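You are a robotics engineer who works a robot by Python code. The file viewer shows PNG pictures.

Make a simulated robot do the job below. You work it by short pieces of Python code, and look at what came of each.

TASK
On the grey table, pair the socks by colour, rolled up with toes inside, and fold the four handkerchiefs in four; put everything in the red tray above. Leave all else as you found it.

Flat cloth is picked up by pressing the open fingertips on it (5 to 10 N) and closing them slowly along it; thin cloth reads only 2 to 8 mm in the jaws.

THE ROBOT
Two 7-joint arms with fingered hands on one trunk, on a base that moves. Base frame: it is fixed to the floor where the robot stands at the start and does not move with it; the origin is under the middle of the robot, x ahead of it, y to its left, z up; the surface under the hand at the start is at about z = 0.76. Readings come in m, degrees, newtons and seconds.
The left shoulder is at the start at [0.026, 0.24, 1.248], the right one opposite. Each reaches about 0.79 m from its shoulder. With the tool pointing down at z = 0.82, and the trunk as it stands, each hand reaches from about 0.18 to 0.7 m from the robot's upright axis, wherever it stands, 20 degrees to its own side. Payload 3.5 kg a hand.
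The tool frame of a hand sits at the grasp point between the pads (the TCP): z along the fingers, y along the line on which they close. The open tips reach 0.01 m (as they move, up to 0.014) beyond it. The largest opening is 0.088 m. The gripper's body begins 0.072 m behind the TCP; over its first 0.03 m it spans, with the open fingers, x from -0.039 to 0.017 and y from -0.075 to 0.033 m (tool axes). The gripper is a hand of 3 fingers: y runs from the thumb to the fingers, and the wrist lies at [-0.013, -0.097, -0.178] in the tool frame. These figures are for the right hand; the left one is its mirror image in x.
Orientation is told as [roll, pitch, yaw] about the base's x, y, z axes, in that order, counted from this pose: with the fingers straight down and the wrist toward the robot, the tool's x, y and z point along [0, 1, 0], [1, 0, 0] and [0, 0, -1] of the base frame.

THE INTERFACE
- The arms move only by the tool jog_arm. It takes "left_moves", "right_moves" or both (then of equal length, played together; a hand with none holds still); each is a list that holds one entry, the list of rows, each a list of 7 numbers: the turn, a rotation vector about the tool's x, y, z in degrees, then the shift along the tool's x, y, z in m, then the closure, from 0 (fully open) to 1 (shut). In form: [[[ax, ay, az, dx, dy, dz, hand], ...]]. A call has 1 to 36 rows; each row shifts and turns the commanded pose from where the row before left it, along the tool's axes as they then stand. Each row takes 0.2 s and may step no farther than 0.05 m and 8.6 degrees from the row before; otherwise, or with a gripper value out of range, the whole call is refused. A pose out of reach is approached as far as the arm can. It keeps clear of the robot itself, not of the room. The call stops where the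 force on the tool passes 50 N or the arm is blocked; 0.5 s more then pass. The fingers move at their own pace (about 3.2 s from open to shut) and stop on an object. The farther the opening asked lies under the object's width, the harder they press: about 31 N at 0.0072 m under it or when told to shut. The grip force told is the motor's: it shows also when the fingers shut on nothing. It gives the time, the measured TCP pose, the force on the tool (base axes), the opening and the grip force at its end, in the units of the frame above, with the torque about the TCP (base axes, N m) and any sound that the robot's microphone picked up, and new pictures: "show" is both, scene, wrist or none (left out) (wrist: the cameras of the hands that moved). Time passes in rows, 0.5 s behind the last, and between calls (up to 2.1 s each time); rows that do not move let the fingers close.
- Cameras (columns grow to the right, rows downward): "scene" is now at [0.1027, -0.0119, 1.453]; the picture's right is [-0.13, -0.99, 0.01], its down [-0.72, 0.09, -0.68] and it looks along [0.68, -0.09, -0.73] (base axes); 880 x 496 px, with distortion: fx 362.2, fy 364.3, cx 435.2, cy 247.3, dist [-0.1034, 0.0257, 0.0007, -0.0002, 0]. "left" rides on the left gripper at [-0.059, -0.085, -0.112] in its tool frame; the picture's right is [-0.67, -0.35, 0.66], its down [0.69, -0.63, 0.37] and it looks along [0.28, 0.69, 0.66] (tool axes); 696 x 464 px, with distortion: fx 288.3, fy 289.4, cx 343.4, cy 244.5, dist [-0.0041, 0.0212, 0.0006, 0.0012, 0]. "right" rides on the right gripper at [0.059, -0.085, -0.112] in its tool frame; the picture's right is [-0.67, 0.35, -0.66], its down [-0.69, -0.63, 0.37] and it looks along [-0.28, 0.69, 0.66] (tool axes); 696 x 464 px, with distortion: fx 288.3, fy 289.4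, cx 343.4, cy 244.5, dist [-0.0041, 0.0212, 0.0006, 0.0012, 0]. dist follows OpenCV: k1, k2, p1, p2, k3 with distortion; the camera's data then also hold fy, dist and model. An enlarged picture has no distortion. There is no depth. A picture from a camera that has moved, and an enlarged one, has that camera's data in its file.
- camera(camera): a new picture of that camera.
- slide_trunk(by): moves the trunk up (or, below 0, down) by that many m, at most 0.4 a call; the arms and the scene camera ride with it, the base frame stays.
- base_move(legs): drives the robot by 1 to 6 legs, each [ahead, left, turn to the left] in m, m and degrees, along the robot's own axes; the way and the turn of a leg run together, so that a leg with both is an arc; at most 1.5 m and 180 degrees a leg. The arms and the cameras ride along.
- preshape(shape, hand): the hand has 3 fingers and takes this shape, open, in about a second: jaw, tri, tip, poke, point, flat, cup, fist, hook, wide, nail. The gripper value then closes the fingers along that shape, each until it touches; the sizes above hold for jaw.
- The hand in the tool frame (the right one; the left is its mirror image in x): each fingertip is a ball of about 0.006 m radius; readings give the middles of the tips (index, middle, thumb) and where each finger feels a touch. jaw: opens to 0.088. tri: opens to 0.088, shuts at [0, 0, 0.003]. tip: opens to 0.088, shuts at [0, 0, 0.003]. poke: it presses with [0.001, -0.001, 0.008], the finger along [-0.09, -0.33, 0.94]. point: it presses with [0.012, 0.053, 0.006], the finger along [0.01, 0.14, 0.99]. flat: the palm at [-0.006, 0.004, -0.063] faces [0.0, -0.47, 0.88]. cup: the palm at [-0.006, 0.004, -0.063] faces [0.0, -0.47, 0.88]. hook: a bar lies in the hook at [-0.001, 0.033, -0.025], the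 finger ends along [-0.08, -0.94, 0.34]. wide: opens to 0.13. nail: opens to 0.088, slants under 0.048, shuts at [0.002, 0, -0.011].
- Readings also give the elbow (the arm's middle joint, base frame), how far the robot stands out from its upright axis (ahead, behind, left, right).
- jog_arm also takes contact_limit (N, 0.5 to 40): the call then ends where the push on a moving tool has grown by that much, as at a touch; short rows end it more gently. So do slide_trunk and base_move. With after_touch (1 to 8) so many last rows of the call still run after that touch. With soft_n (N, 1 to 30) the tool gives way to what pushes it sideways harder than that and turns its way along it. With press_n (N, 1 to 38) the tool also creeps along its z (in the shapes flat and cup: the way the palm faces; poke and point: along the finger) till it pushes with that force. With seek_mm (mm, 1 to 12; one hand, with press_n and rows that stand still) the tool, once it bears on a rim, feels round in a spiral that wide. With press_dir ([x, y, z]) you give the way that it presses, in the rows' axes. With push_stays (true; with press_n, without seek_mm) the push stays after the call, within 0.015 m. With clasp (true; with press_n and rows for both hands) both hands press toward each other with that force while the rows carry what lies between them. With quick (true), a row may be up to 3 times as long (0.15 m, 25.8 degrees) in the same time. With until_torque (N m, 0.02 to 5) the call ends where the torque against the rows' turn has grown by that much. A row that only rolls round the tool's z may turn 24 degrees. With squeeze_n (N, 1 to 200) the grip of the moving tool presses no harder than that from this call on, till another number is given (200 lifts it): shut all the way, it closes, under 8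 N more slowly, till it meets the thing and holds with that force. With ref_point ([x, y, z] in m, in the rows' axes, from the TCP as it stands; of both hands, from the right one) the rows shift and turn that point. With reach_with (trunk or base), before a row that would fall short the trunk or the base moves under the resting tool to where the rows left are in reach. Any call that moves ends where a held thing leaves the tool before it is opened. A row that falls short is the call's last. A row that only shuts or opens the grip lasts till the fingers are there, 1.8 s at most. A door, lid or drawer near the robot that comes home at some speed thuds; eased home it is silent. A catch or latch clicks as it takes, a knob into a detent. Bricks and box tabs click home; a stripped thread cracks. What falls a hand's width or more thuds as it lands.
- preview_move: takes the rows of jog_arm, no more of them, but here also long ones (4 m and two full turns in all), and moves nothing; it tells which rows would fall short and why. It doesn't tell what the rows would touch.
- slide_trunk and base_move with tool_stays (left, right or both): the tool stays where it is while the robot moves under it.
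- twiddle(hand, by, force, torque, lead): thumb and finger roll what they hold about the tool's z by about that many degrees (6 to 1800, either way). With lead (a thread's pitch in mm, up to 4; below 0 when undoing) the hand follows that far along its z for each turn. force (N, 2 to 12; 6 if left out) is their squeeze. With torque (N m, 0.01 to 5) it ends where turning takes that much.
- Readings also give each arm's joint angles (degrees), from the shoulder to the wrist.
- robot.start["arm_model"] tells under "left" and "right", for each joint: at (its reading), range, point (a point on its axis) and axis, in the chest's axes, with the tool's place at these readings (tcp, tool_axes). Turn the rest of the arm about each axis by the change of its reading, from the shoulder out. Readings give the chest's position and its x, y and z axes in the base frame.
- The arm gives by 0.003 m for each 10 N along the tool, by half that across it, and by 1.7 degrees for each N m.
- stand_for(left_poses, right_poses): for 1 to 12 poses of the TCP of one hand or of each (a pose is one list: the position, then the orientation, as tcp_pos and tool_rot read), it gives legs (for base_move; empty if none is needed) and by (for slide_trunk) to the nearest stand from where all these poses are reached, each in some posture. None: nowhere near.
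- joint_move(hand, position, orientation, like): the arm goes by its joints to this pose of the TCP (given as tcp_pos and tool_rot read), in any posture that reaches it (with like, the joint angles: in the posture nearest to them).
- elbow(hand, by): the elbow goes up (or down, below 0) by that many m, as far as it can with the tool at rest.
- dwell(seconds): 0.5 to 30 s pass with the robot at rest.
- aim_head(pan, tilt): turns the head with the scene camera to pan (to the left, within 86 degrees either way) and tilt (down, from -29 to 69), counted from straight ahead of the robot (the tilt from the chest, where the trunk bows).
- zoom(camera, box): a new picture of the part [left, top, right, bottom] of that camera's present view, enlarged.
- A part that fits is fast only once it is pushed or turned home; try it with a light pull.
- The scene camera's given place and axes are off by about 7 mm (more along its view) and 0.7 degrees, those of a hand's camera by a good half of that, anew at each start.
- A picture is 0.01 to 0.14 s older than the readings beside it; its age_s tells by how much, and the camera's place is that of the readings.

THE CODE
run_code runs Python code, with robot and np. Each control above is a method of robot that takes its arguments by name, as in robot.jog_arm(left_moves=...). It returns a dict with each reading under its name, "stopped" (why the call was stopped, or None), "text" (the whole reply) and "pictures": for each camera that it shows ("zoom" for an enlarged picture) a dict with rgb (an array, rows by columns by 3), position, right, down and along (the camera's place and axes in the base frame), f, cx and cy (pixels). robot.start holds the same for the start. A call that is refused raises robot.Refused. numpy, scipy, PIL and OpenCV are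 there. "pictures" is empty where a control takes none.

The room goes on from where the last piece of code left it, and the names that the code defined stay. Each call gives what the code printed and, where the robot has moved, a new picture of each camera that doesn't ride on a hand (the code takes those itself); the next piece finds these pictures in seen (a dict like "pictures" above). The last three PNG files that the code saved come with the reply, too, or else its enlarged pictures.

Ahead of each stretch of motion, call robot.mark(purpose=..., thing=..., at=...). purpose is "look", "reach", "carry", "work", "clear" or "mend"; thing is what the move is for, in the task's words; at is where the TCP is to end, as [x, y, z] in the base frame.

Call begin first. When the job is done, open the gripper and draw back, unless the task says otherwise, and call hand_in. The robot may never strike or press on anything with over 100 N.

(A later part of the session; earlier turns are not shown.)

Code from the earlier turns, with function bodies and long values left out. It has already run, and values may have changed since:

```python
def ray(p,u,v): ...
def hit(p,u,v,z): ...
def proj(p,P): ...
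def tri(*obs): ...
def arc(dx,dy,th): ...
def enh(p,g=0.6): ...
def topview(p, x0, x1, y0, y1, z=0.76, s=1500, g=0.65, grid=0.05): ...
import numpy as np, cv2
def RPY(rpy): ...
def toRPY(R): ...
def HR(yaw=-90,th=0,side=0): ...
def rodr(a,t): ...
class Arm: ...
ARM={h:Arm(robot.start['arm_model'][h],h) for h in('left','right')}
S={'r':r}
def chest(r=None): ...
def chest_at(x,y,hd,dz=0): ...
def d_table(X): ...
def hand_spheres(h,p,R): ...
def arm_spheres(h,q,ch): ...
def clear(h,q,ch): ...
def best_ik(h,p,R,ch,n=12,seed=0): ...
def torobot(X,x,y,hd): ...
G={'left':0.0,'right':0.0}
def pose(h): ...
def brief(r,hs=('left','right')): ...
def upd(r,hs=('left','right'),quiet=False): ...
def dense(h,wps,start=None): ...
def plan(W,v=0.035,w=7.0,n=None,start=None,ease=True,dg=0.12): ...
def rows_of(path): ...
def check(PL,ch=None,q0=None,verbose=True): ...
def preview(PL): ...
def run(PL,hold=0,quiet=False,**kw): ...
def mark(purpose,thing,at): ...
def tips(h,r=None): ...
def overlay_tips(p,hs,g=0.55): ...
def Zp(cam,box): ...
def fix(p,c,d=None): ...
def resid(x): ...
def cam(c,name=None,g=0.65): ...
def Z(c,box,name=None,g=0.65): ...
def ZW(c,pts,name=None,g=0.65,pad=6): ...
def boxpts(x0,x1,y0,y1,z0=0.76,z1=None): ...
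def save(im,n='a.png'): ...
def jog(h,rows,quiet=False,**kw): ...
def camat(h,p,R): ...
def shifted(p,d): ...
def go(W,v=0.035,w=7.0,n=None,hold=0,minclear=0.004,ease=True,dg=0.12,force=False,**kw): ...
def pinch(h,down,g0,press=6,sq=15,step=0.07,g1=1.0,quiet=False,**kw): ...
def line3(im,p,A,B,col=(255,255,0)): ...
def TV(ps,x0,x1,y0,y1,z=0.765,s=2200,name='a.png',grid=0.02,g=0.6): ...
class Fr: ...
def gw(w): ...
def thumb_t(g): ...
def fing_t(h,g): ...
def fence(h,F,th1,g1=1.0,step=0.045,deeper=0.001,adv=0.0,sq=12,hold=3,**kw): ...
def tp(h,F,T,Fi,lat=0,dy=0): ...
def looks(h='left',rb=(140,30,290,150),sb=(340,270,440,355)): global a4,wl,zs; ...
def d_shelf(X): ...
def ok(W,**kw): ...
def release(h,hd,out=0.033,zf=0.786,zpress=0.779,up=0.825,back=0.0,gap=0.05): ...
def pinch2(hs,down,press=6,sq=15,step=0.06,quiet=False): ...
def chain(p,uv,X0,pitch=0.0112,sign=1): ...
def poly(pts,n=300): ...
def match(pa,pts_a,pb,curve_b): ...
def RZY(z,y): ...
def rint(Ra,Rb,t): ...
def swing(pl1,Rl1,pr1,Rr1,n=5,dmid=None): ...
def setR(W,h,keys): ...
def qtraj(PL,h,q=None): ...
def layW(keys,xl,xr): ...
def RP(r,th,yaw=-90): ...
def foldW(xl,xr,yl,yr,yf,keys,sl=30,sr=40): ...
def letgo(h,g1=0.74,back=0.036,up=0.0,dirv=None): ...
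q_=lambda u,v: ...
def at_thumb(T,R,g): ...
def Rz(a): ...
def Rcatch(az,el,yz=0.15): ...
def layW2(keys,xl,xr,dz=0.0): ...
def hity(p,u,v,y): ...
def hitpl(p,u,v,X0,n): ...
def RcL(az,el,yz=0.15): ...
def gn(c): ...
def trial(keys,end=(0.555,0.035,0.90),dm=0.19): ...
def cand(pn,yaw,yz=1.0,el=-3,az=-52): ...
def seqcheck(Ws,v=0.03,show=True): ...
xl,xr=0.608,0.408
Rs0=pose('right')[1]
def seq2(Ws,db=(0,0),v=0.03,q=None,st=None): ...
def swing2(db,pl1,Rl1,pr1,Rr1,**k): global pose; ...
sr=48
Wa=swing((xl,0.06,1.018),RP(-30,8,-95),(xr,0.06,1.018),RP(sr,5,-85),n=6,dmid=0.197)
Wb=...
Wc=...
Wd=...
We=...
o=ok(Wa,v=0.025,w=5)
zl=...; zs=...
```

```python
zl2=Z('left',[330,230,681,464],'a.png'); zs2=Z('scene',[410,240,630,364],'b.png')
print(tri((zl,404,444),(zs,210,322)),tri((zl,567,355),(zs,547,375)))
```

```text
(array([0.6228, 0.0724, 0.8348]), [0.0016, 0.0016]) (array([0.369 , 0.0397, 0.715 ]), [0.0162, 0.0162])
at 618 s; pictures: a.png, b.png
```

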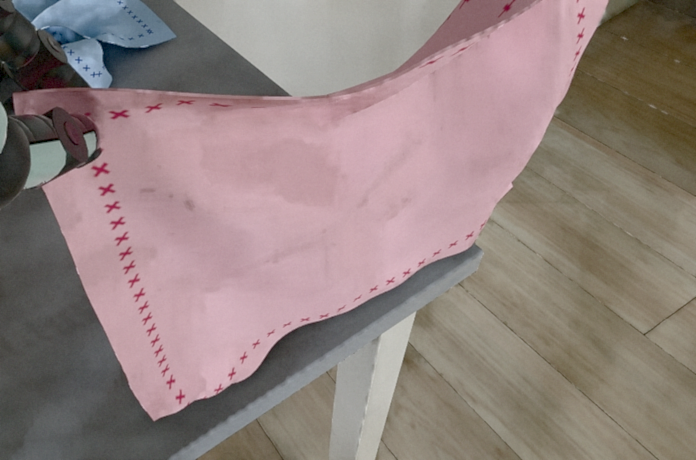

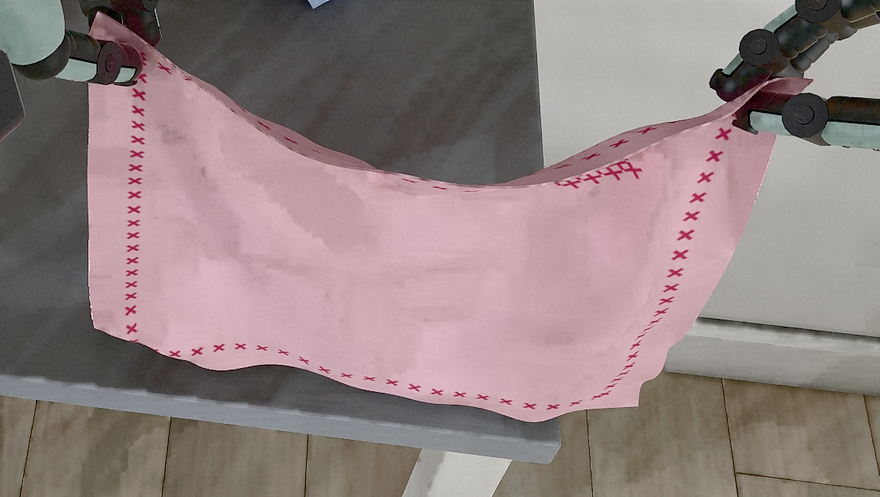

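```python
xl,xr=0.613,0.405
Wb=layW2([(0.092,1.008,2,30,sr),(0.106,0.98,0,30,sr),(0.106,0.93,-2,30,sr),(0.07,0.92,-4,30,sr),(0.01,0.905,-4,30,sr),(-0.048,0.89,-4,30,sr)],xl,xr)
seq2([Wb]); o=ok(Wb,v=0.02,w=5); print(o)
if o[0]:
    mark('work','pink handkerchief',(xl,-0.048,0.89))
    r=go(Wb,v=0.02,w=5,hold=2)
    zs=ZW('scene',boxpts(0.36,0.66,-0.07,0.12,0.76,0.89),'a.png'); zl=cam('left','b.png'); zr=cam('right','c.png')
```

```text
l [ 31  13 -18 101  54 -90  69] st34 e0.001 c0.089 r [  75   68 -102  100  121    4   27] st25 e0.001 c0.131
(True, 0.089, 'every row is in reach')
L p [0.6131, -0.0481, 0.8898] rot [-29.7, 3.8, -92.0] F [0.1, 0.1, -2.2] w 0.0053 gf 15.1 q [44.5, 37.1, -44.4, 102.4, 58.8, -70.4, 87.6]
R p [0.4037, -0.048, 0.8902] rot [48.0, 3.8, -88.0] F [0.8, 1.7, 1.7] w 0.0012 gf 15.1 q [73.3, 68.3, -98.8, 100.7, 142.1, 2.6, 4.7]
  > left joints allow a turn about the tool's z of: [40.0, -70.0]
  > right joints allow a turn about the tool's z of: [40.0, 0.0]
at 625 s; pictures: scene, a.png, b.png, c.png
```

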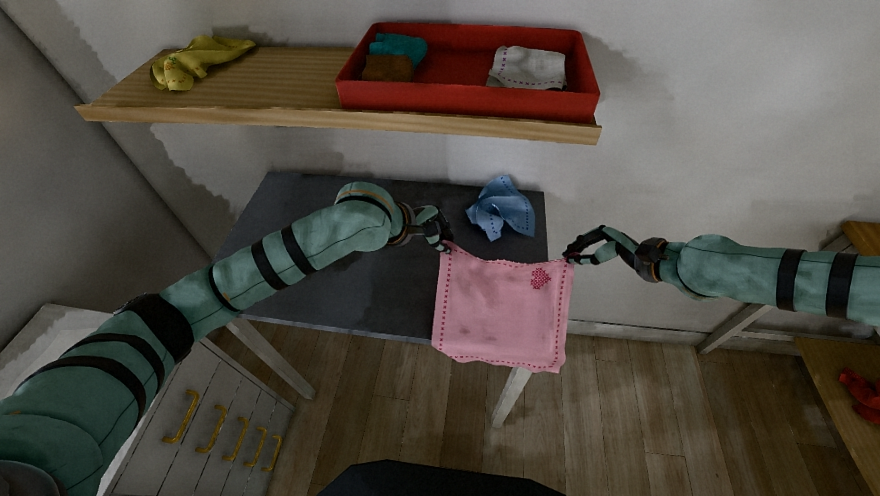

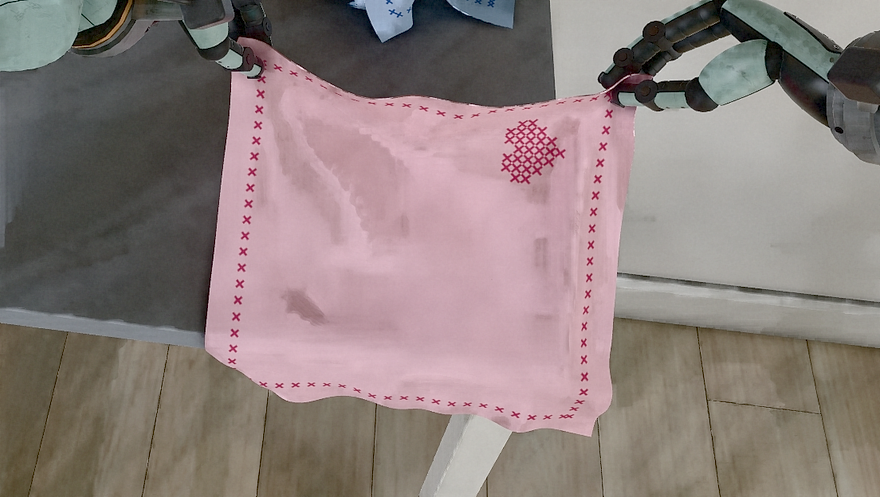

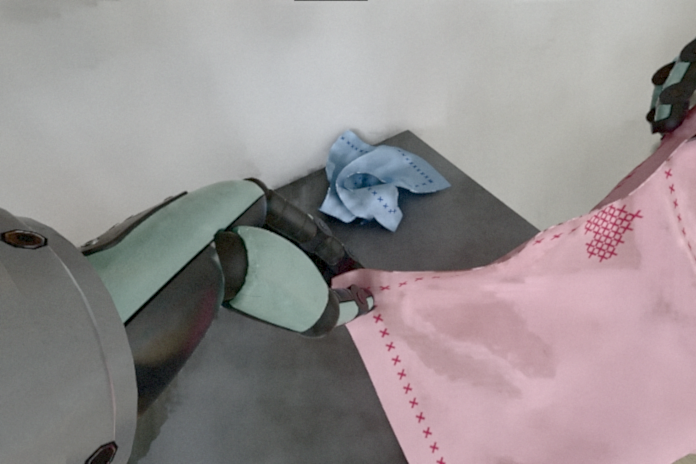

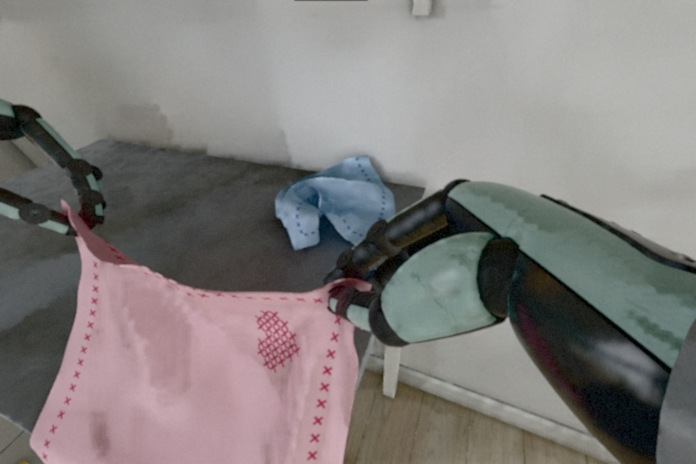

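```python
Wb=layW2([(-0.074,0.884,-4,30,sr)],xl,xr)
r=go(Wb,v=0.012,w=5,hold=2)
zs=ZW('scene',boxpts(0.36,0.66,-0.07,0.12,0.76,0.89),'a.png'); zr=Z('right',[0,300,246,464],'c.png')
```

```text
L p [0.6138, -0.0736, 0.8842] rot [-30.3, 4.3, -91.5] F [-0.9, -1.7, -2.2] w 0.0053 gf 15.1 q [46.7, 35.4, -44.3, 95.4, 60.3, -67.0, 83.2]
R p [0.4056, -0.0743, 0.884] rot [48.0, 4.5, -88.0] F [0.2, 1.1, 1.3] w 0.0012 gf 15.2 q [71.5, 64.5, -95.0, 93.2, 142.8, -3.0, 6.7]
  > left joints allow a turn about the tool's z of: [110.0, -70.0]
  > right joints allow a turn about the tool's z of: [130.0, -90.0]
at 630 s; pictures: scene, a.png, c.png
```

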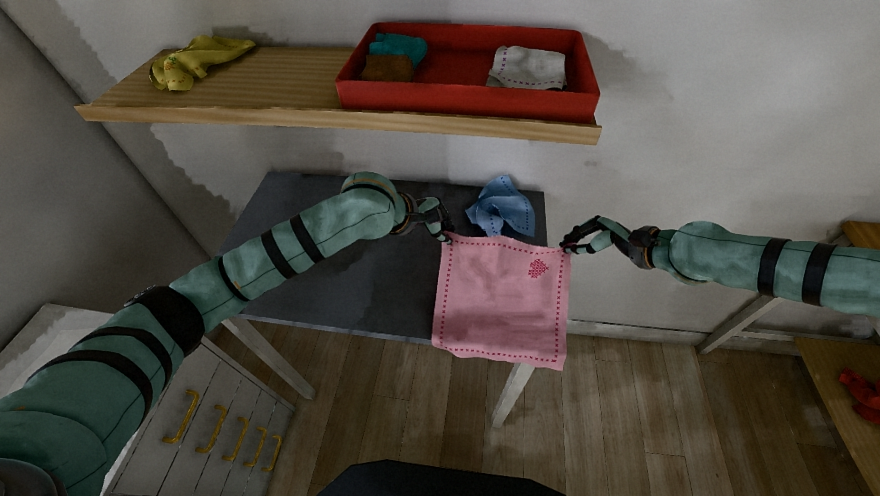

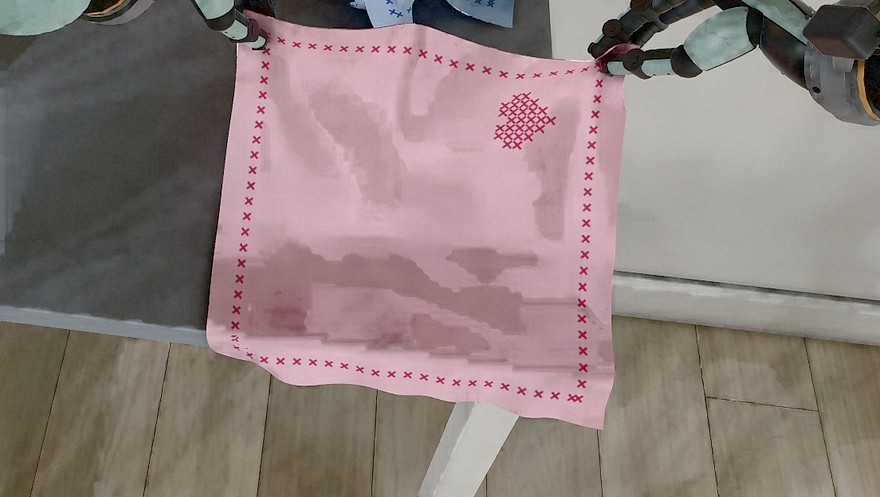

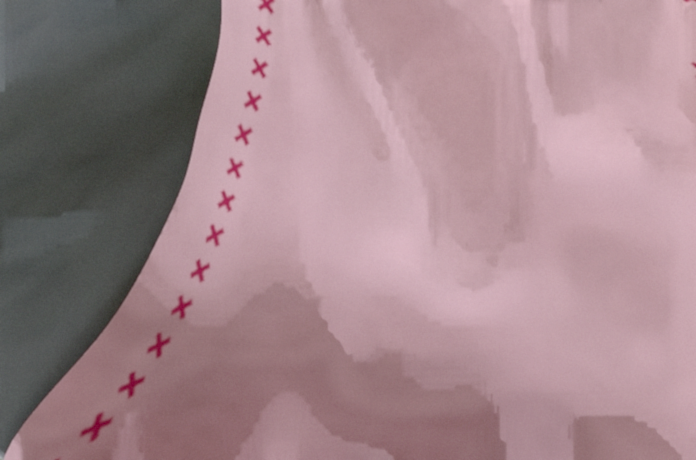

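```python
for nm,uv,z in [('stR',(576,399),0.757),('tipR',(603,429),0.752),('mid st',(425,377),0.761),('mid edge',(425,398),0.757),('L st row',(282,361),0.761),('L side st',(237,294),0.762),('L edge',(210,294),0.762),('R side st',(583,353),0.761),('R edge',(613,353),0.757),('table edge',(100,316),0.76)]:
    print(nm,hit(zs,*uv,z).round(4))
print(tips('left').round(4),tips('right').round(4))
print(proj(zs,tips('left')).round(),proj(zs,tips('right')).round())
a_=ZW('left',[pose('left')[0]+d for d in np.array([[.03,.03,.03],[-.03,-.03,-.03],[.03,-.03,.03],[-.03,.03,-.03]])],'a.png'); b_=ZW('right',[pose('right')[0]+d for d in np.array([[.03,.03,.03],[-.03,-.03,-.03],[.03,-.03,.03],[-.03,.03,-.03]])],'b.png')
```

```text
stR [0.4066 0.0809 0.757 ]
tipR [0.3908 0.0951 0.752 ]
mid st [0.4961 0.081  0.761 ]
mid edge [0.4953 0.0923 0.757 ]
L st row [0.5821 0.0824 0.761 ]
L side st [0.6149 0.0426 0.762 ]
L edge [0.6318 0.0449 0.762 ]
R side st [0.4016 0.0531 0.761 ]
R edge [0.3825 0.0488 0.757 ]
table edge [0.6983 0.0678 0.76  ]
[[ 0.6086 -0.0808  0.8833]
 [ 0.6212 -0.0787  0.8763]
 [ 0.6133 -0.0679  0.884 ]] [[ 0.4127 -0.0805  0.8866]
 [ 0.3995 -0.0779  0.8745]
 [ 0.4051 -0.073   0.8841]]
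[[272.  23.]
 [251.  31.]
 [262.  38.]] [[601.  52.]
 [619.  70.]
 [614.  65.]]
at 635 s; pictures: a.png, b.png
```

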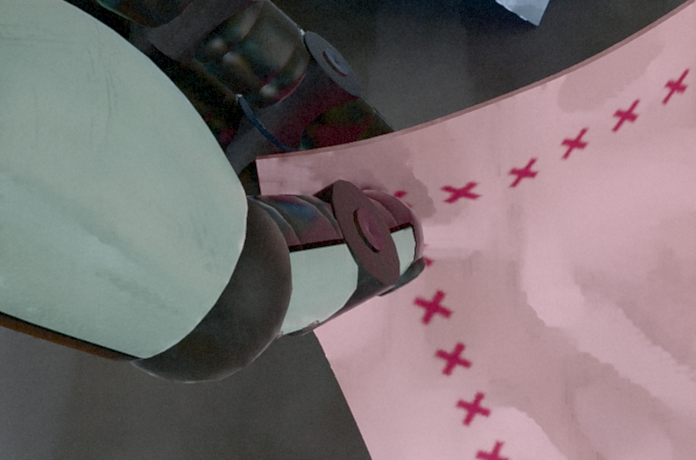

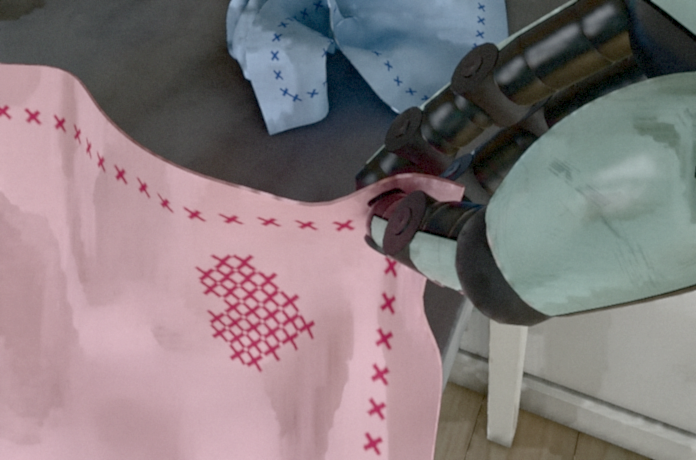

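```python
def foldY(keys,xl,xr,sl=30):
    W={'left':[],'right':[]}
    for y,z,th,s_ in keys:
        W['left'].append(((xl,y,z),RP(-sl,th),None)); W['right'].append(((xr,y,z),RP(s_,th),None))
    return W
Wc=foldY([(-0.082,0.879,-4,48),(-0.068,0.867,0,48),(-0.04,0.866,8,46),(-0.005,0.862,18,44),(0.028,0.846,28,42),(0.056,0.82,35,40),(0.071,0.797,38,40),(0.075,0.786,38,40)],0.613,0.405)
seq2([Wc]); o=ok(Wc,v=0.016,w=5); print(o)
if o[0]:
    mark('work','pink handkerchief',(0.613,0.075,0.786))
    r=go(Wc,v=0.016,w=5,hold=2)
    zs=ZW('scene',boxpts(0.36,0.66,-0.06,0.12,0.76,0.79),'a.png'); zl=cam('left','b.png'); zr=cam('right','c.png')
```

```text
l [ -6  19 -38 105 -58 -17 100] st18 e0.000 c0.055 r [ 33  59 -90 104  80  62 -28] st10 e0.000 c0.063
(True, 0.055, 'every row is in reach')
L p [0.6136, 0.0748, 0.7853] rot [-29.7, -37.8, -90.4] F [-1.5, -0.5, -1.0] w 0.0053 gf 14.6 q [-6.1, 18.4, -36.7, 105.5, -55.0, -16.2, 96.1]
R p [0.4042, 0.0749, 0.7852] rot [39.7, -38.4, -89.9] F [0.3, -0.5, 1.8] w 0.0011 gf 15.0 q [34.4, 59.0, -92.1, 103.8, 79.9, 63.5, -28.2]
  > left joints allow a turn about the tool's z of: [270.0, -40.0]
  > right joints allow a turn about the tool's z of: [90.0, -200.0]
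at 644 s; pictures: scene, a.png, b.png, c.png
```

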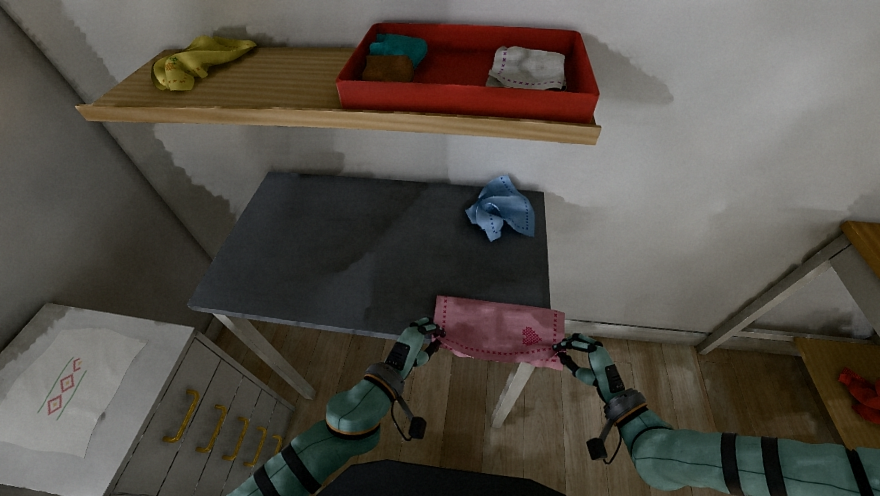

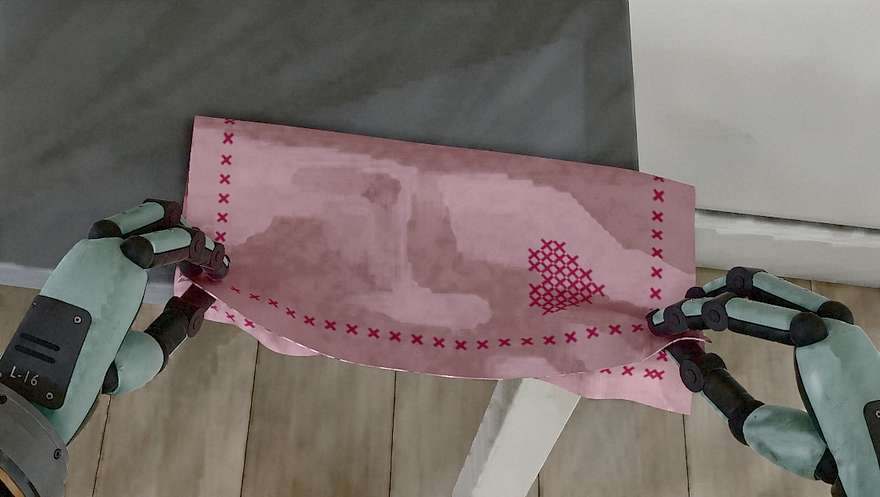

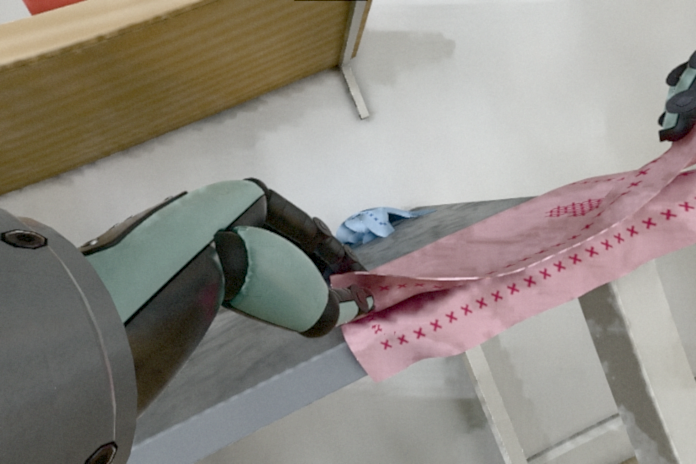

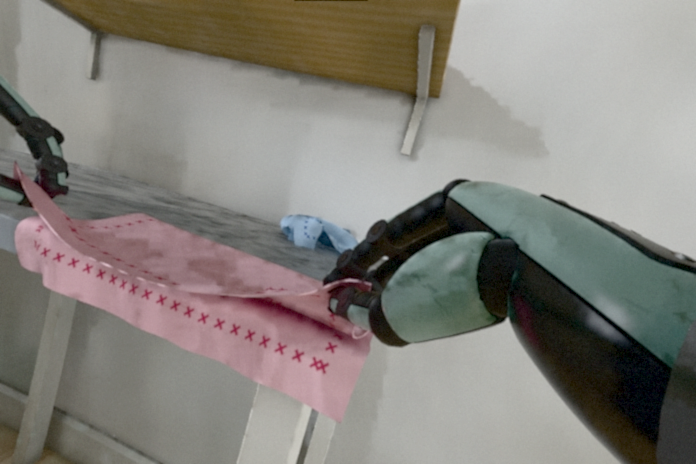

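```python
for nm,uv,z in [('foldL',(195,116),0.768),('foldR',(695,187),0.766),('top st mid',(461,345),0.768),('top edge mid',(461,379),0.768),('bot stR',(654,374),0.757),('bot tipR',(690,414),0.75),('bot stL',(249,324),0.757),('top stR',(639,328),0.781),('top side L',(224,198),0.772),('top side R',(657,252),0.772)]:
    print(nm,hit(zs,*uv,z).round(4))
print(tri((zs,654,374),(zr,319,365)),tri((zs,690,414),(zr,344,421)))
```

```text
foldL [ 0.6328 -0.0205  0.768 ]
foldR [ 0.3834 -0.0136  0.766 ]
top st mid [0.4958 0.0835 0.768 ]
top edge mid [0.4955 0.0994 0.768 ]
bot stR [0.407  0.0809 0.757 ]
bot tipR [0.3903 0.0947 0.75  ]
bot stL [0.5931 0.0818 0.757 ]
top stR [0.4186 0.0705 0.781 ]
top side L [0.612  0.0259 0.772 ]
top side R [0.4058 0.0272 0.772 ]
(array([0.4043, 0.0772, 0.7491]), [0.0007, 0.0007]) (array([0.3842, 0.0877, 0.734 ]), [0.0014, 0.0014])
at 644 s; pictures: none, as the robot has not moved
```

```python
WL=letgo('left'); WR=letgo('right')
print(WL[-1][0],WR[-1][0])
F2=Fr((0.408,0.035,0),0)
w0=tp('right',F2,(-0.062,0.742),(-0.022,0.776))
W={'left':WL+[((0.66,0.125,0.795),RP(-30,34),0.62),((0.70,0.12,0.81),RP(-32,28,-95),0.62),((0.73,0.10,0.82),RP(-35,22,-100),0.62)],
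   'right':WR+[((0.35,0.125,0.785),HR(-62,38,18),0.58),((0.335,0.08,0.772),HR(-28,38,5),0.55),w0]}
print(w0[0],toRPY(w0[1]),w0[2]); seq2([W]); o=ok(W,v=0.018,w=6,dg=0.07); print(o)
```

```text
[0.6287 0.1004 0.7931] [0.385  0.0986 0.7929]
[0.3644 0.035  0.7612] [  0.     -40.9102   0.    ] 0.5402572529468188
 l [  4  61 -43 118 -18 -12 103] st6 e0.000 c0.055 r [  60   46 -115   53    2   87    7] st9 e0.000 c0.062
(True, 0.055, 'every row is in reach')
at 647 s; pictures: scene
```

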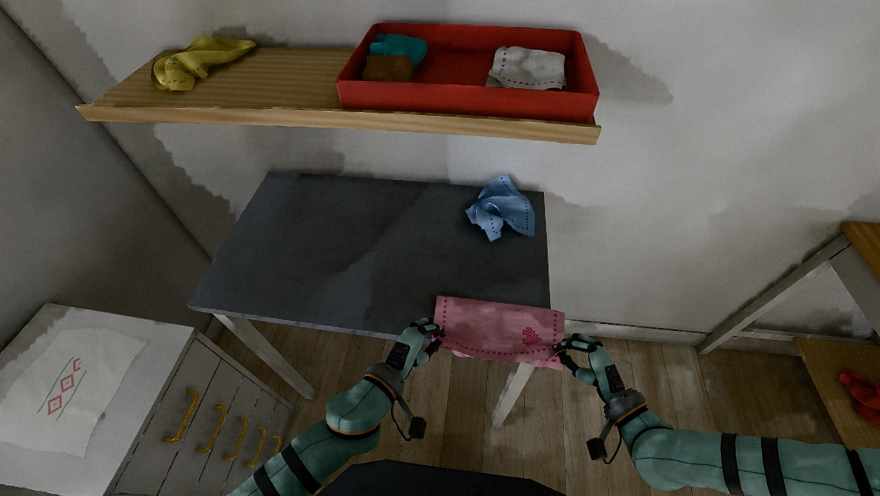

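```python
w0=tp('right',F2,(-0.070,0.745),(-0.030,0.779))
W['right'][-1]=w0; W['right'][-2]=((0.33,0.08,0.775),HR(-28,38,5),0.55)
mark('clear','pink handkerchief',w0[0])
r=go(W,v=0.018,w=6,dg=0.07,hold=1)
zs=ZW('scene',boxpts(0.34,0.66,-0.06,0.12,0.76,0.79),'a.png'); zl=ZW('left',boxpts(0.38,0.66,-0.04,0.11,0.74,0.78),'b.png'); zr=ZW('right',boxpts(0.37,0.45,-0.03,0.10,0.735,0.785),'c.png')
```

```text
L p [0.7305, 0.0992, 0.8198] rot [-35.1, -22.2, -100.0] F [-0.4, 0.4, -2.3] w 0.0318 gf 0.0 q [3.8, 60.4, -42.8, 118.6, -18.5, -11.5, 102.7]
R p [0.358, 0.0347, 0.7645] rot [0.0, -40.9, 0.1] F [0.4, 1.0, 0.7] w 0.0398 gf 0.1 q [60.8, 47.5, -115.2, 54.0, 2.0, 87.4, 7.0]
  > left joints allow a turn about the tool's z of: [260.0, -110.0]
  > right joints allow a turn about the tool's z of: [80.0, -180.0]
at 653 s; pictures: scene, a.png, b.png, c.png
```

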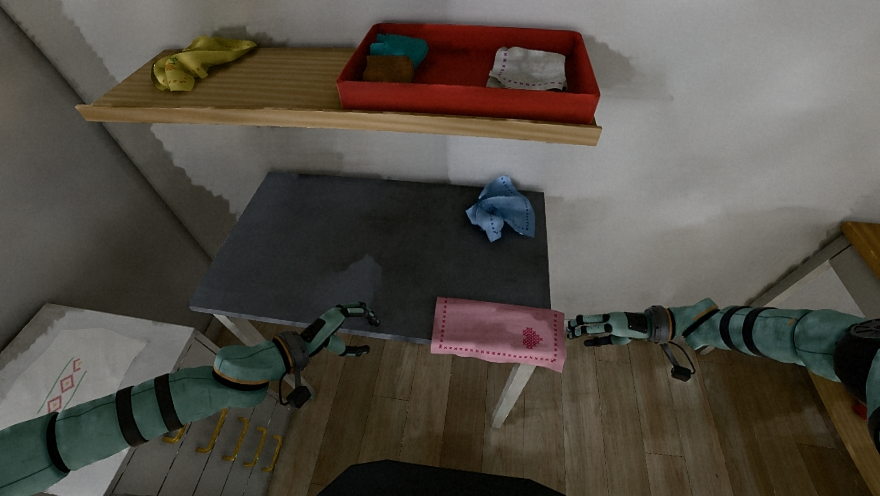

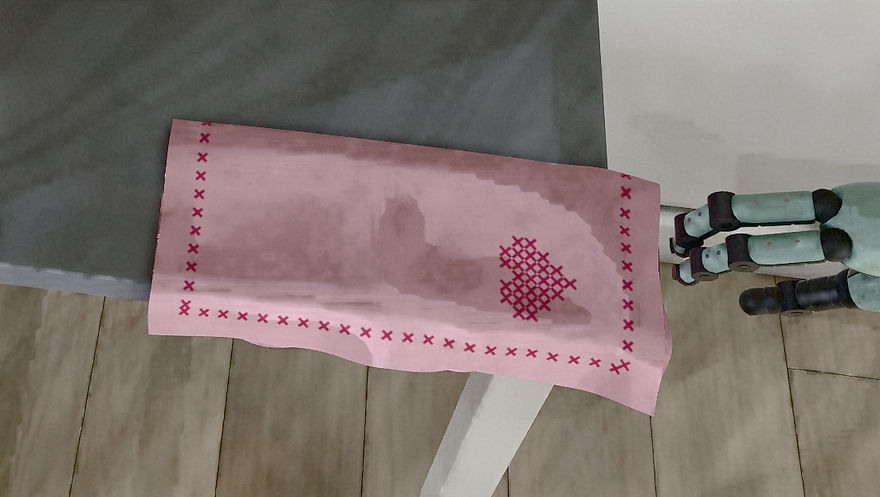

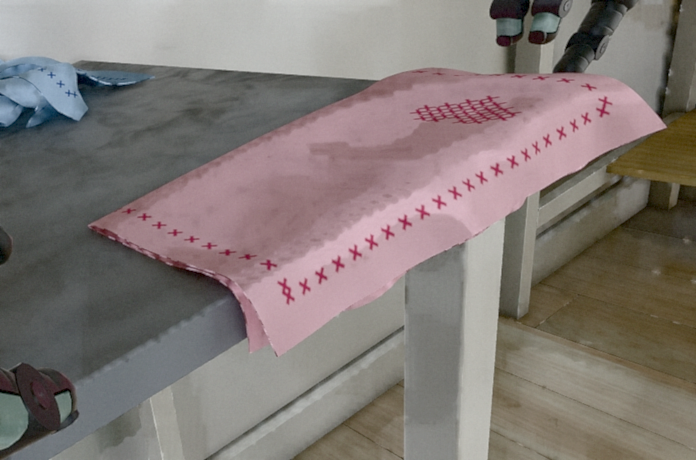

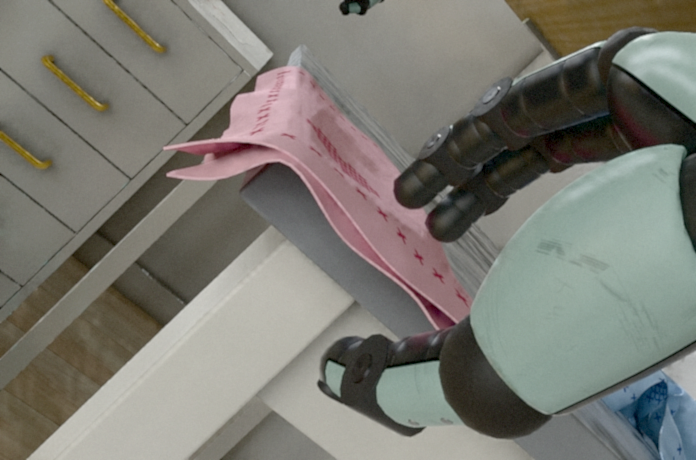

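```python
match(zr,[(275,163),(310,190),(340,235),(375,265),(405,290)],zs,[(655,415),(672,345),(665,300),(660,250),(661,185)])
for a,b in [((384,216),(627,283)),((402,235),(627,264)),((419,256),(627,244)),((439,276),(627,226))]: print(tri((zr,*a),(zs,*b)))
print('table side',hit(zs,604,100,0.76),hit(zs,607,165,0.76))
print('table corner',hit(zr,243,190,0.74),hitpl(zr,243,190,np.array([0.408,0,0]),np.array([1.,0,0])))
for nm,uv in [('L fold',(173,119)),('L st0',(204,137)),('L st mid',(196,212)),('L edge mid',(160,208)),('Lst corner',(185,308)),('R fold',(661,185))]: print(nm,hit(zs,*uv,0.765).round(4))
```

```text
(275, 163) [670. 353.] [0.3846 0.0703 0.7573] 0.0
(310, 190) [669. 327.] [0.3843 0.0579 0.7586] 0.0001
(340, 235) [665. 298.] [0.384 0.042 0.755] 0.0001
(375, 265) [662. 270.] [0.3843 0.0274 0.7556] 0.0
(405, 290) [660. 245.] [0.3844 0.0145 0.7562] 0.0
(array([0.402 , 0.0351, 0.7634]), [0.005, 0.005])
(array([0.4014, 0.0257, 0.7633]), [0.0044, 0.0044])
(array([0.4007, 0.0156, 0.7627]), [0.0036, 0.0036])
(array([0.3999, 0.0057, 0.7626]), [0.0037, 0.0037])
table side [ 0.408  -0.0644  0.76  ] [ 0.4087 -0.0252  0.76  ]
table corner [0.4039 0.0684 0.74  ] [0.408  0.0678 0.7388]
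L fold [ 0.6325 -0.0202  0.765 ]
L st0 [ 0.6151 -0.0116  0.765 ]
L st mid [0.6138 0.0313 0.765 ]
L edge mid [0.6319 0.0315 0.765 ]
Lst corner [0.6126 0.0819 0.765 ]
R fold [ 0.3839 -0.0142  0.765 ]
at 653 s; pictures: none, as the robot has not moved
```

```python
F2=Fr((0.408,0.041,0),0)
K=[((-0.038,0.741),(0.004,0.779)),((-0.017,0.742),(0.021,0.778)),((-0.0108,0.756),(0.018,0.779)),((-0.0095,0.766),(0.009,0.779)),((-0.009,0.769),(0.0022,0.7748))]
Wp={'right':[tp('right',F2,a,b) for a,b in K]}; Wp['right'][-1]=Wp['right'][-1][:2]+(1.0,)
print([(w[0].round(3).tolist(),round(-toRPY(w[1])[1]),round(w[2],2)) for w in Wp['right']])
KF=[(0.412,0.812,32),(0.445,0.855,18),(0.50,0.872,0),(0.552,0.856,-15),(0.59,0.825,-28),(0.607,0.80,-34),(0.612,0.79,-36)]
Wf={'right':[((x_,0.041,z_),HR(0,t_),None) for x_,z_,t_ in KF]}
seq2([Wp,Wf],v=0.015); print(ok({'right':Wp['right']+Wf['right']},v=0.025))
```

```text
[([0.389, 0.041, 0.762], 43, 0.49), ([0.408, 0.041, 0.762], 44, 0.54), ([0.41, 0.041, 0.77], 39, 0.72), ([0.406, 0.041, 0.774], 38, 0.88), ([0.404, 0.041, 0.773], 39, 1.0)]
 r [  65   49 -115   66    8   73   11] st5 e0.000 c0.042
 r [ 111  -10 -145   62  -32   40  131] st15 e0.000 c0.054
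(True, 0.042, 'every row is in reach')
at 653 s; pictures: scene
```

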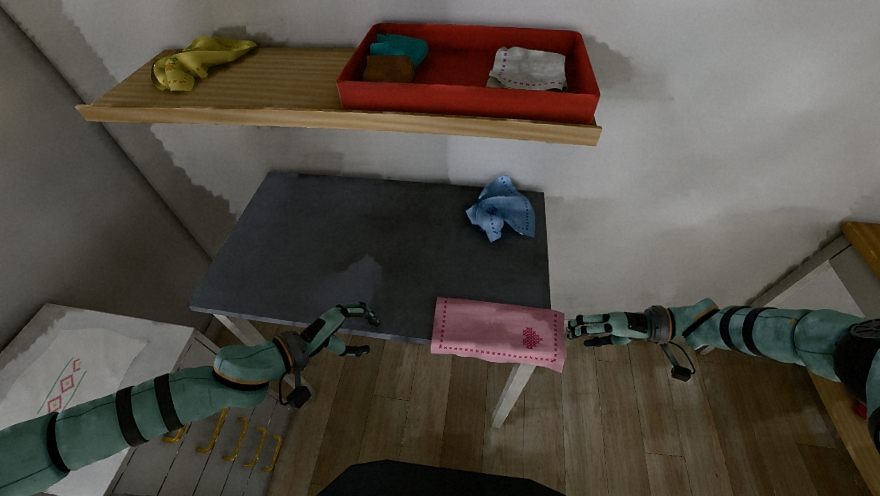

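```python
mark('reach','pink handkerchief end',Wp['right'][-1][0])
r=go(Wp,v=0.010,w=4,dg=0.06,ease=False,hold=3,squeeze_n=12)
zs=ZW('scene',boxpts(0.34,0.66,-0.06,0.12,0.76,0.79),'a.png'); zr=ZW('right',boxpts(0.37,0.45,-0.03,0.10,0.735,0.785),'c.png')
```

```text
R p [0.4031, 0.0408, 0.7735] rot [0.1, -38.4, -0.3] F [1.7, 0.4, 3.6] w 0.0 gf 11.8 q [64.4, 49.3, -114.1, 66.9, 7.4, 71.6, 11.8]
  > right joints allow a turn about the tool's z of: [60.0, -180.0]
at 657 s; pictures: scene, a.png, c.png
```

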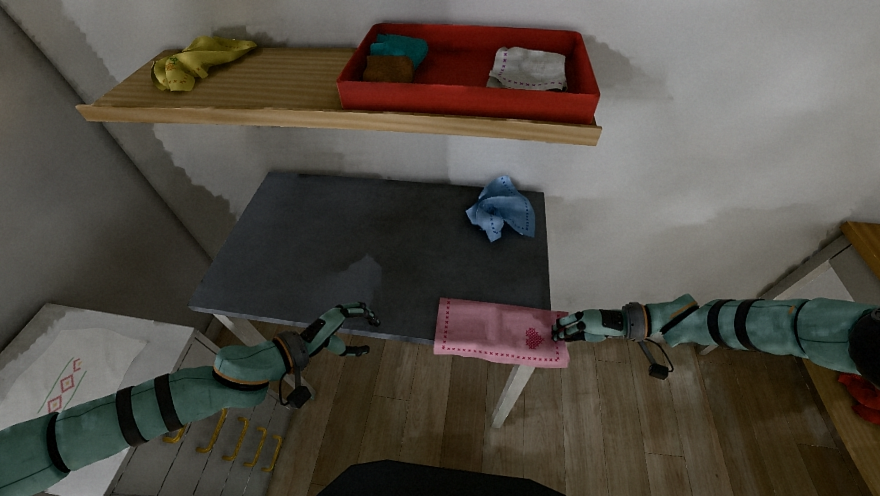

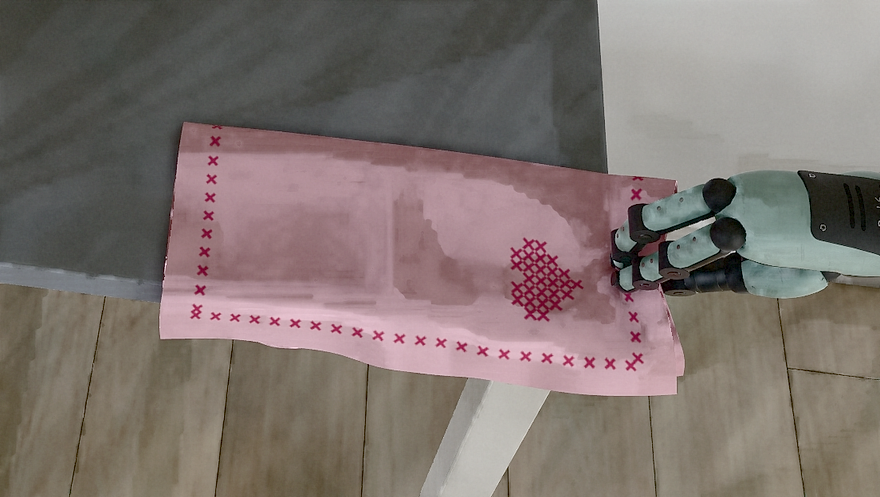

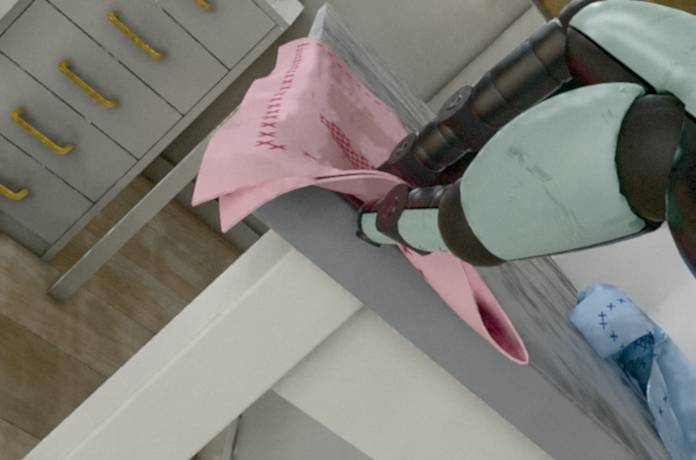

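```python
KF=[(0.411,0.812,32),(0.443,0.852,18),(0.497,0.868,0),(0.547,0.853,-15)]
Wf={'right':[((x_,0.041,z_),HR(0,t_),None) for x_,z_,t_ in KF]}
mark('work','pink handkerchief',(0.604,0.041,0.79))
r=go(Wf,v=0.016,w=5,hold=1)
zs=ZW('scene',boxpts(0.44,0.68,-0.06,0.12,0.76,0.86),'a.png'); zl=ZW('left',boxpts(0.47,0.66,-0.04,0.11,0.74,0.87),'b.png'); zr=cam('right','c.png')
```

```text
R p [0.5469, 0.0417, 0.8524] rot [0.0, 14.8, 0.2] F [2.5, 2.0, -0.5] w 0.0 gf 11.9 q [120.9, 14.2, -145.9, 94.1, 29.2, 17.2, 71.1]
  > right joints allow a turn about the tool's z of: [120.0, -100.0]
at 661 s; pictures: scene, a.png, b.png, c.png
```

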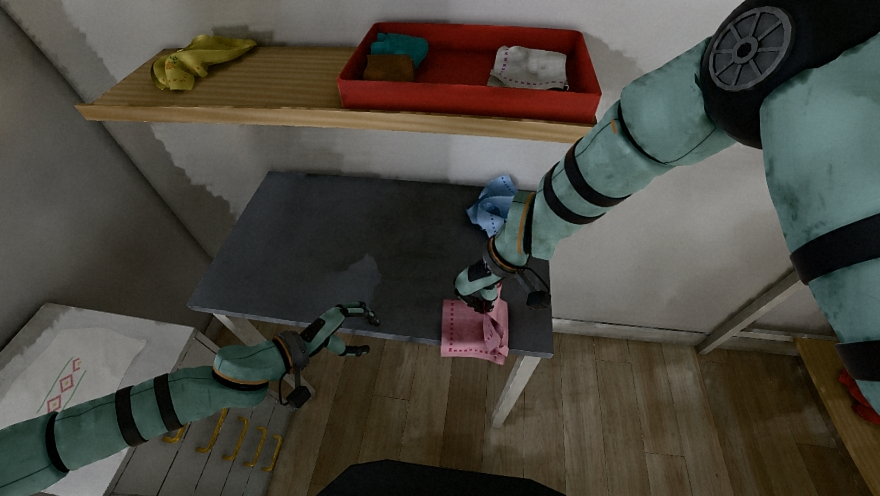

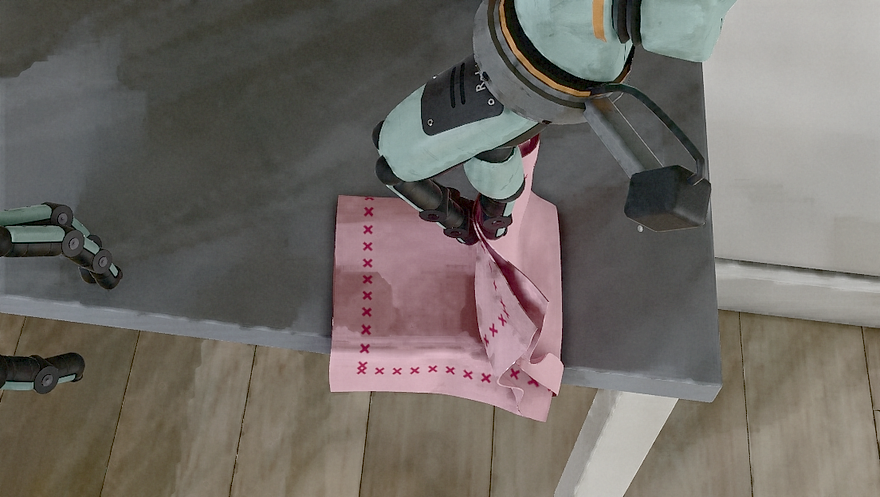

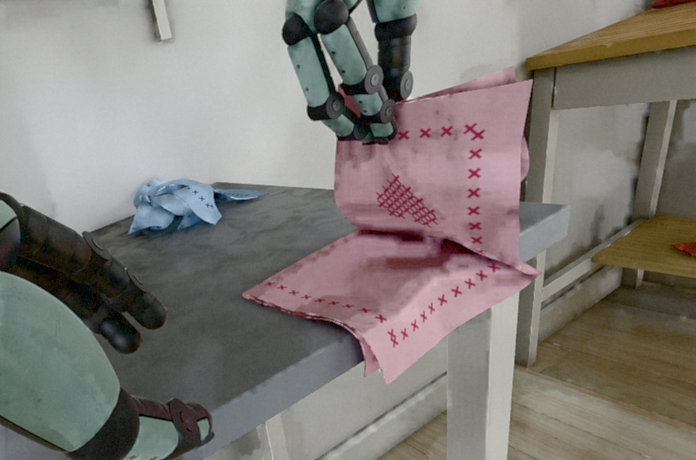

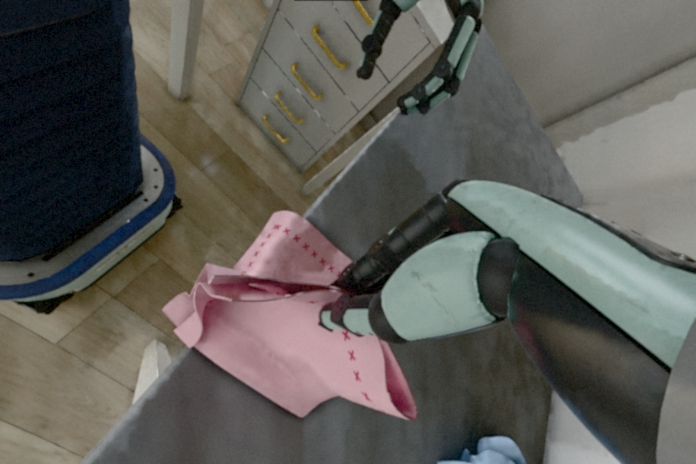

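```python
for nm,uv in [('L fold',(338,195)),('L edge mid',(333,290)),('L st mid',(367,280)),('Lst corner',(362,368)),('kink',(557,208)),('bend',(562,330))]: print(nm,hit(zs,*uv,0.765).round(4))
a_=Z('right',[140,190,440,440],'a.png'); b_=Z('scene',[455,280,535,370],'b.png'); print(tips('right').round(4))
print(tri((zl,475,132),(zs,494,330)))
```

```text
L fold [ 0.6208 -0.0149  0.765 ]
L edge mid [0.616  0.0444 0.765 ]
L st mid [0.5983 0.036  0.765 ]
Lst corner [0.5953 0.0863 0.765 ]
kink [ 0.4963 -0.0228  0.765 ]
bend [0.4923 0.0512 0.765 ]
[[0.5478 0.0449 0.8493]
 [0.5466 0.0339 0.8485]
 [0.5379 0.0404 0.8503]]
(array([0.5357, 0.0868, 0.8412]), [0.0047, 0.0047])
at 661 s; pictures: a.png, b.png
```

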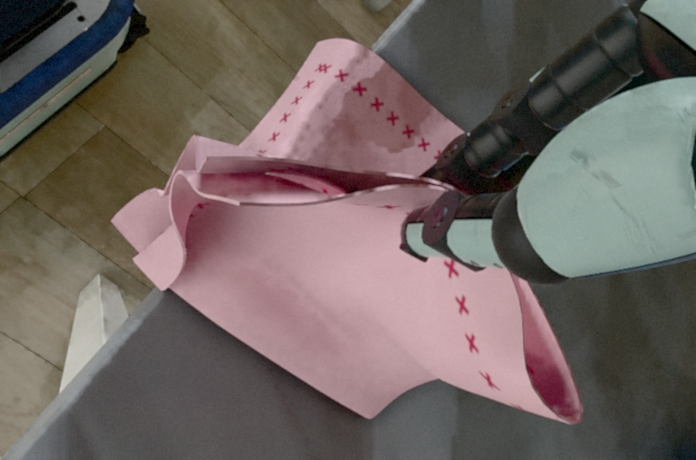

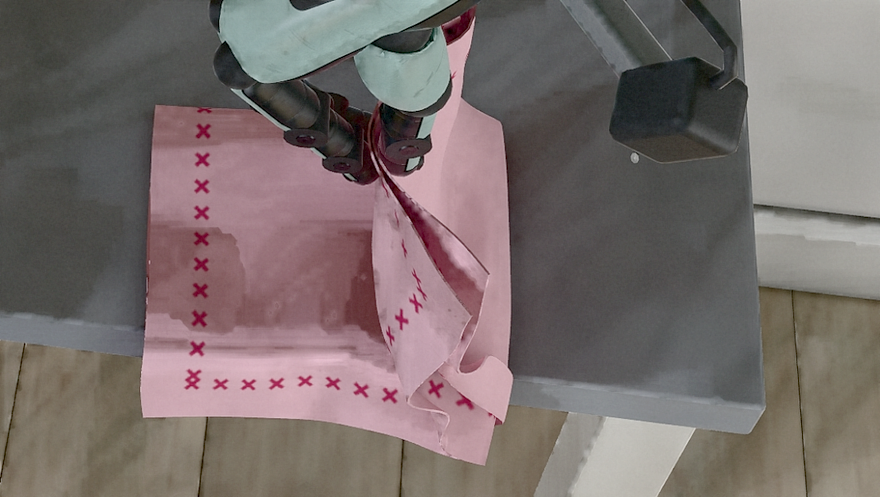

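```python
Wf={'right':[((0.577,0.041,0.83),HR(2,-25),None),((0.592,0.041,0.805),HR(4,-32),None),((0.596,0.041,0.791),HR(4,-36),None)]}
print(ok(Wf,v=0.012,w=5))
r=go(Wf,v=0.012,w=5,hold=1)
zs=ZW('scene',boxpts(0.46,0.66,-0.04,0.11,0.76,0.79),'a.png'); zl=ZW('left',boxpts(0.47,0.66,-0.04,0.11,0.74,0.81),'b.png'); zr=ZW('right',boxpts(0.48,0.64,-0.03,0.11,0.75,0.79),'c.png')
```

```text
(True, 0.057, 'every row is in reach')
R p [0.5948, 0.0412, 0.7905] rot [-0.2, 36.0, 3.6] F [1.6, 1.7, -0.8] w 0.0 gf 11.7 q [92.9, 8.7, -110.5, 68.5, -96.9, 61.5, 146.1]
  > right joints allow a turn about the tool's z of: [10.0, -40.0]
at 665 s; pictures: scene, a.png, b.png, c.png
```

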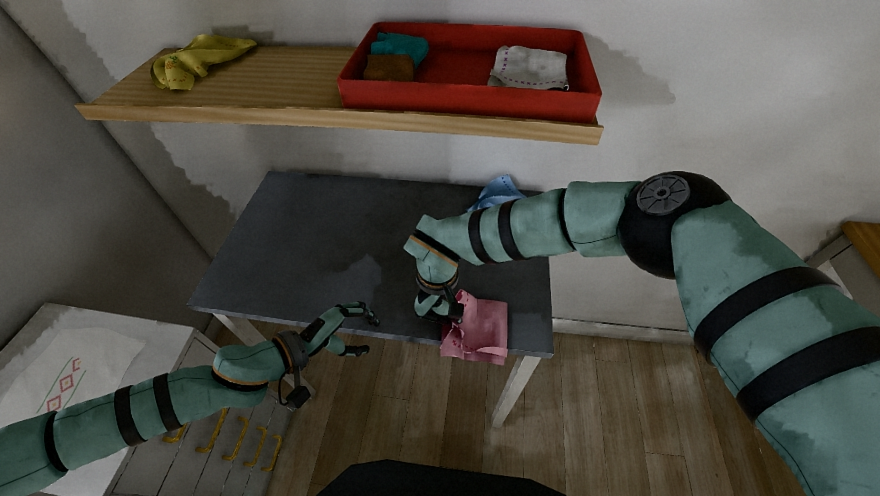

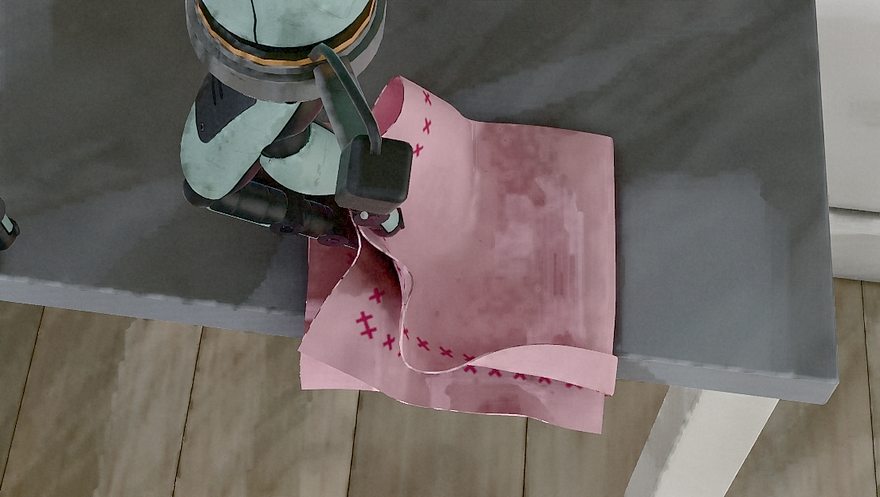

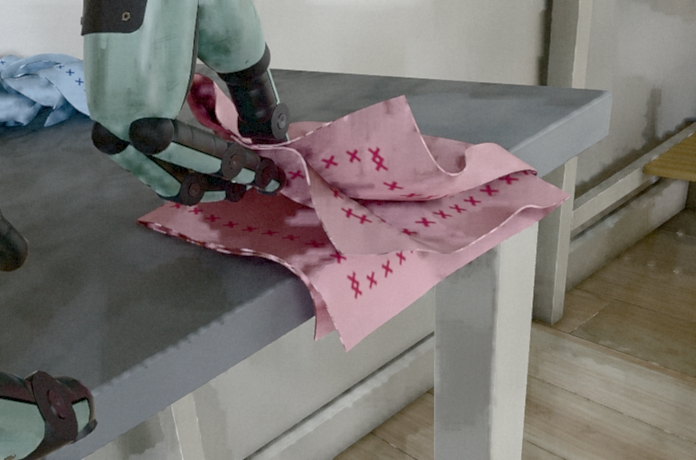

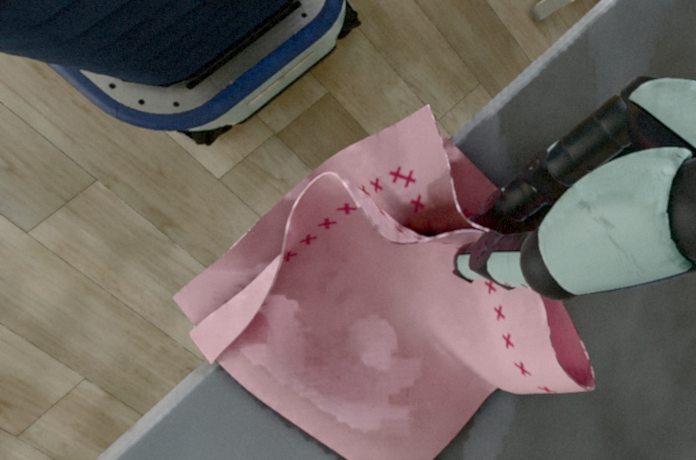

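```python
F3=Fr((0.595,0.041,0),4)
K=[((-0.022,0.802),(0.003,0.783)),((-0.008,0.801),(0.018,0.780)),((0.011,0.801),(0.037,0.780)),((0.014,0.826),(0.044,0.806))]
W={'right':[tp('right',F3,a,b) for a,b in K]+[((0.58,0.03,0.875),HR(-12,-14),0.62),((0.50,0.02,0.89),HR(-40,4),0.6),((0.44,0.02,0.885),HR(-60,12),0.6)]}
print([(w[0].round(3).tolist(),round(-toRPY(w[1])[1]),round(w[2],2)) for w in W['right']])
seq2([W],v=0.015); o=ok(W,v=0.02,w=6,dg=0.07); print(o)
```

```text
Traceback (most recent call last):
  File "code287", line 4, in <module>
    print([(w[0].round(3).tolist(),round(-toRPY(w[1])[1]),round(w[2],2)) for w in W['right']])
            ^^^^^^^^^^
AttributeError: 'tuple' object has no attribute 'round'. Did you mean: 'count'?
at 665 s; pictures: none, as the robot has not moved
```

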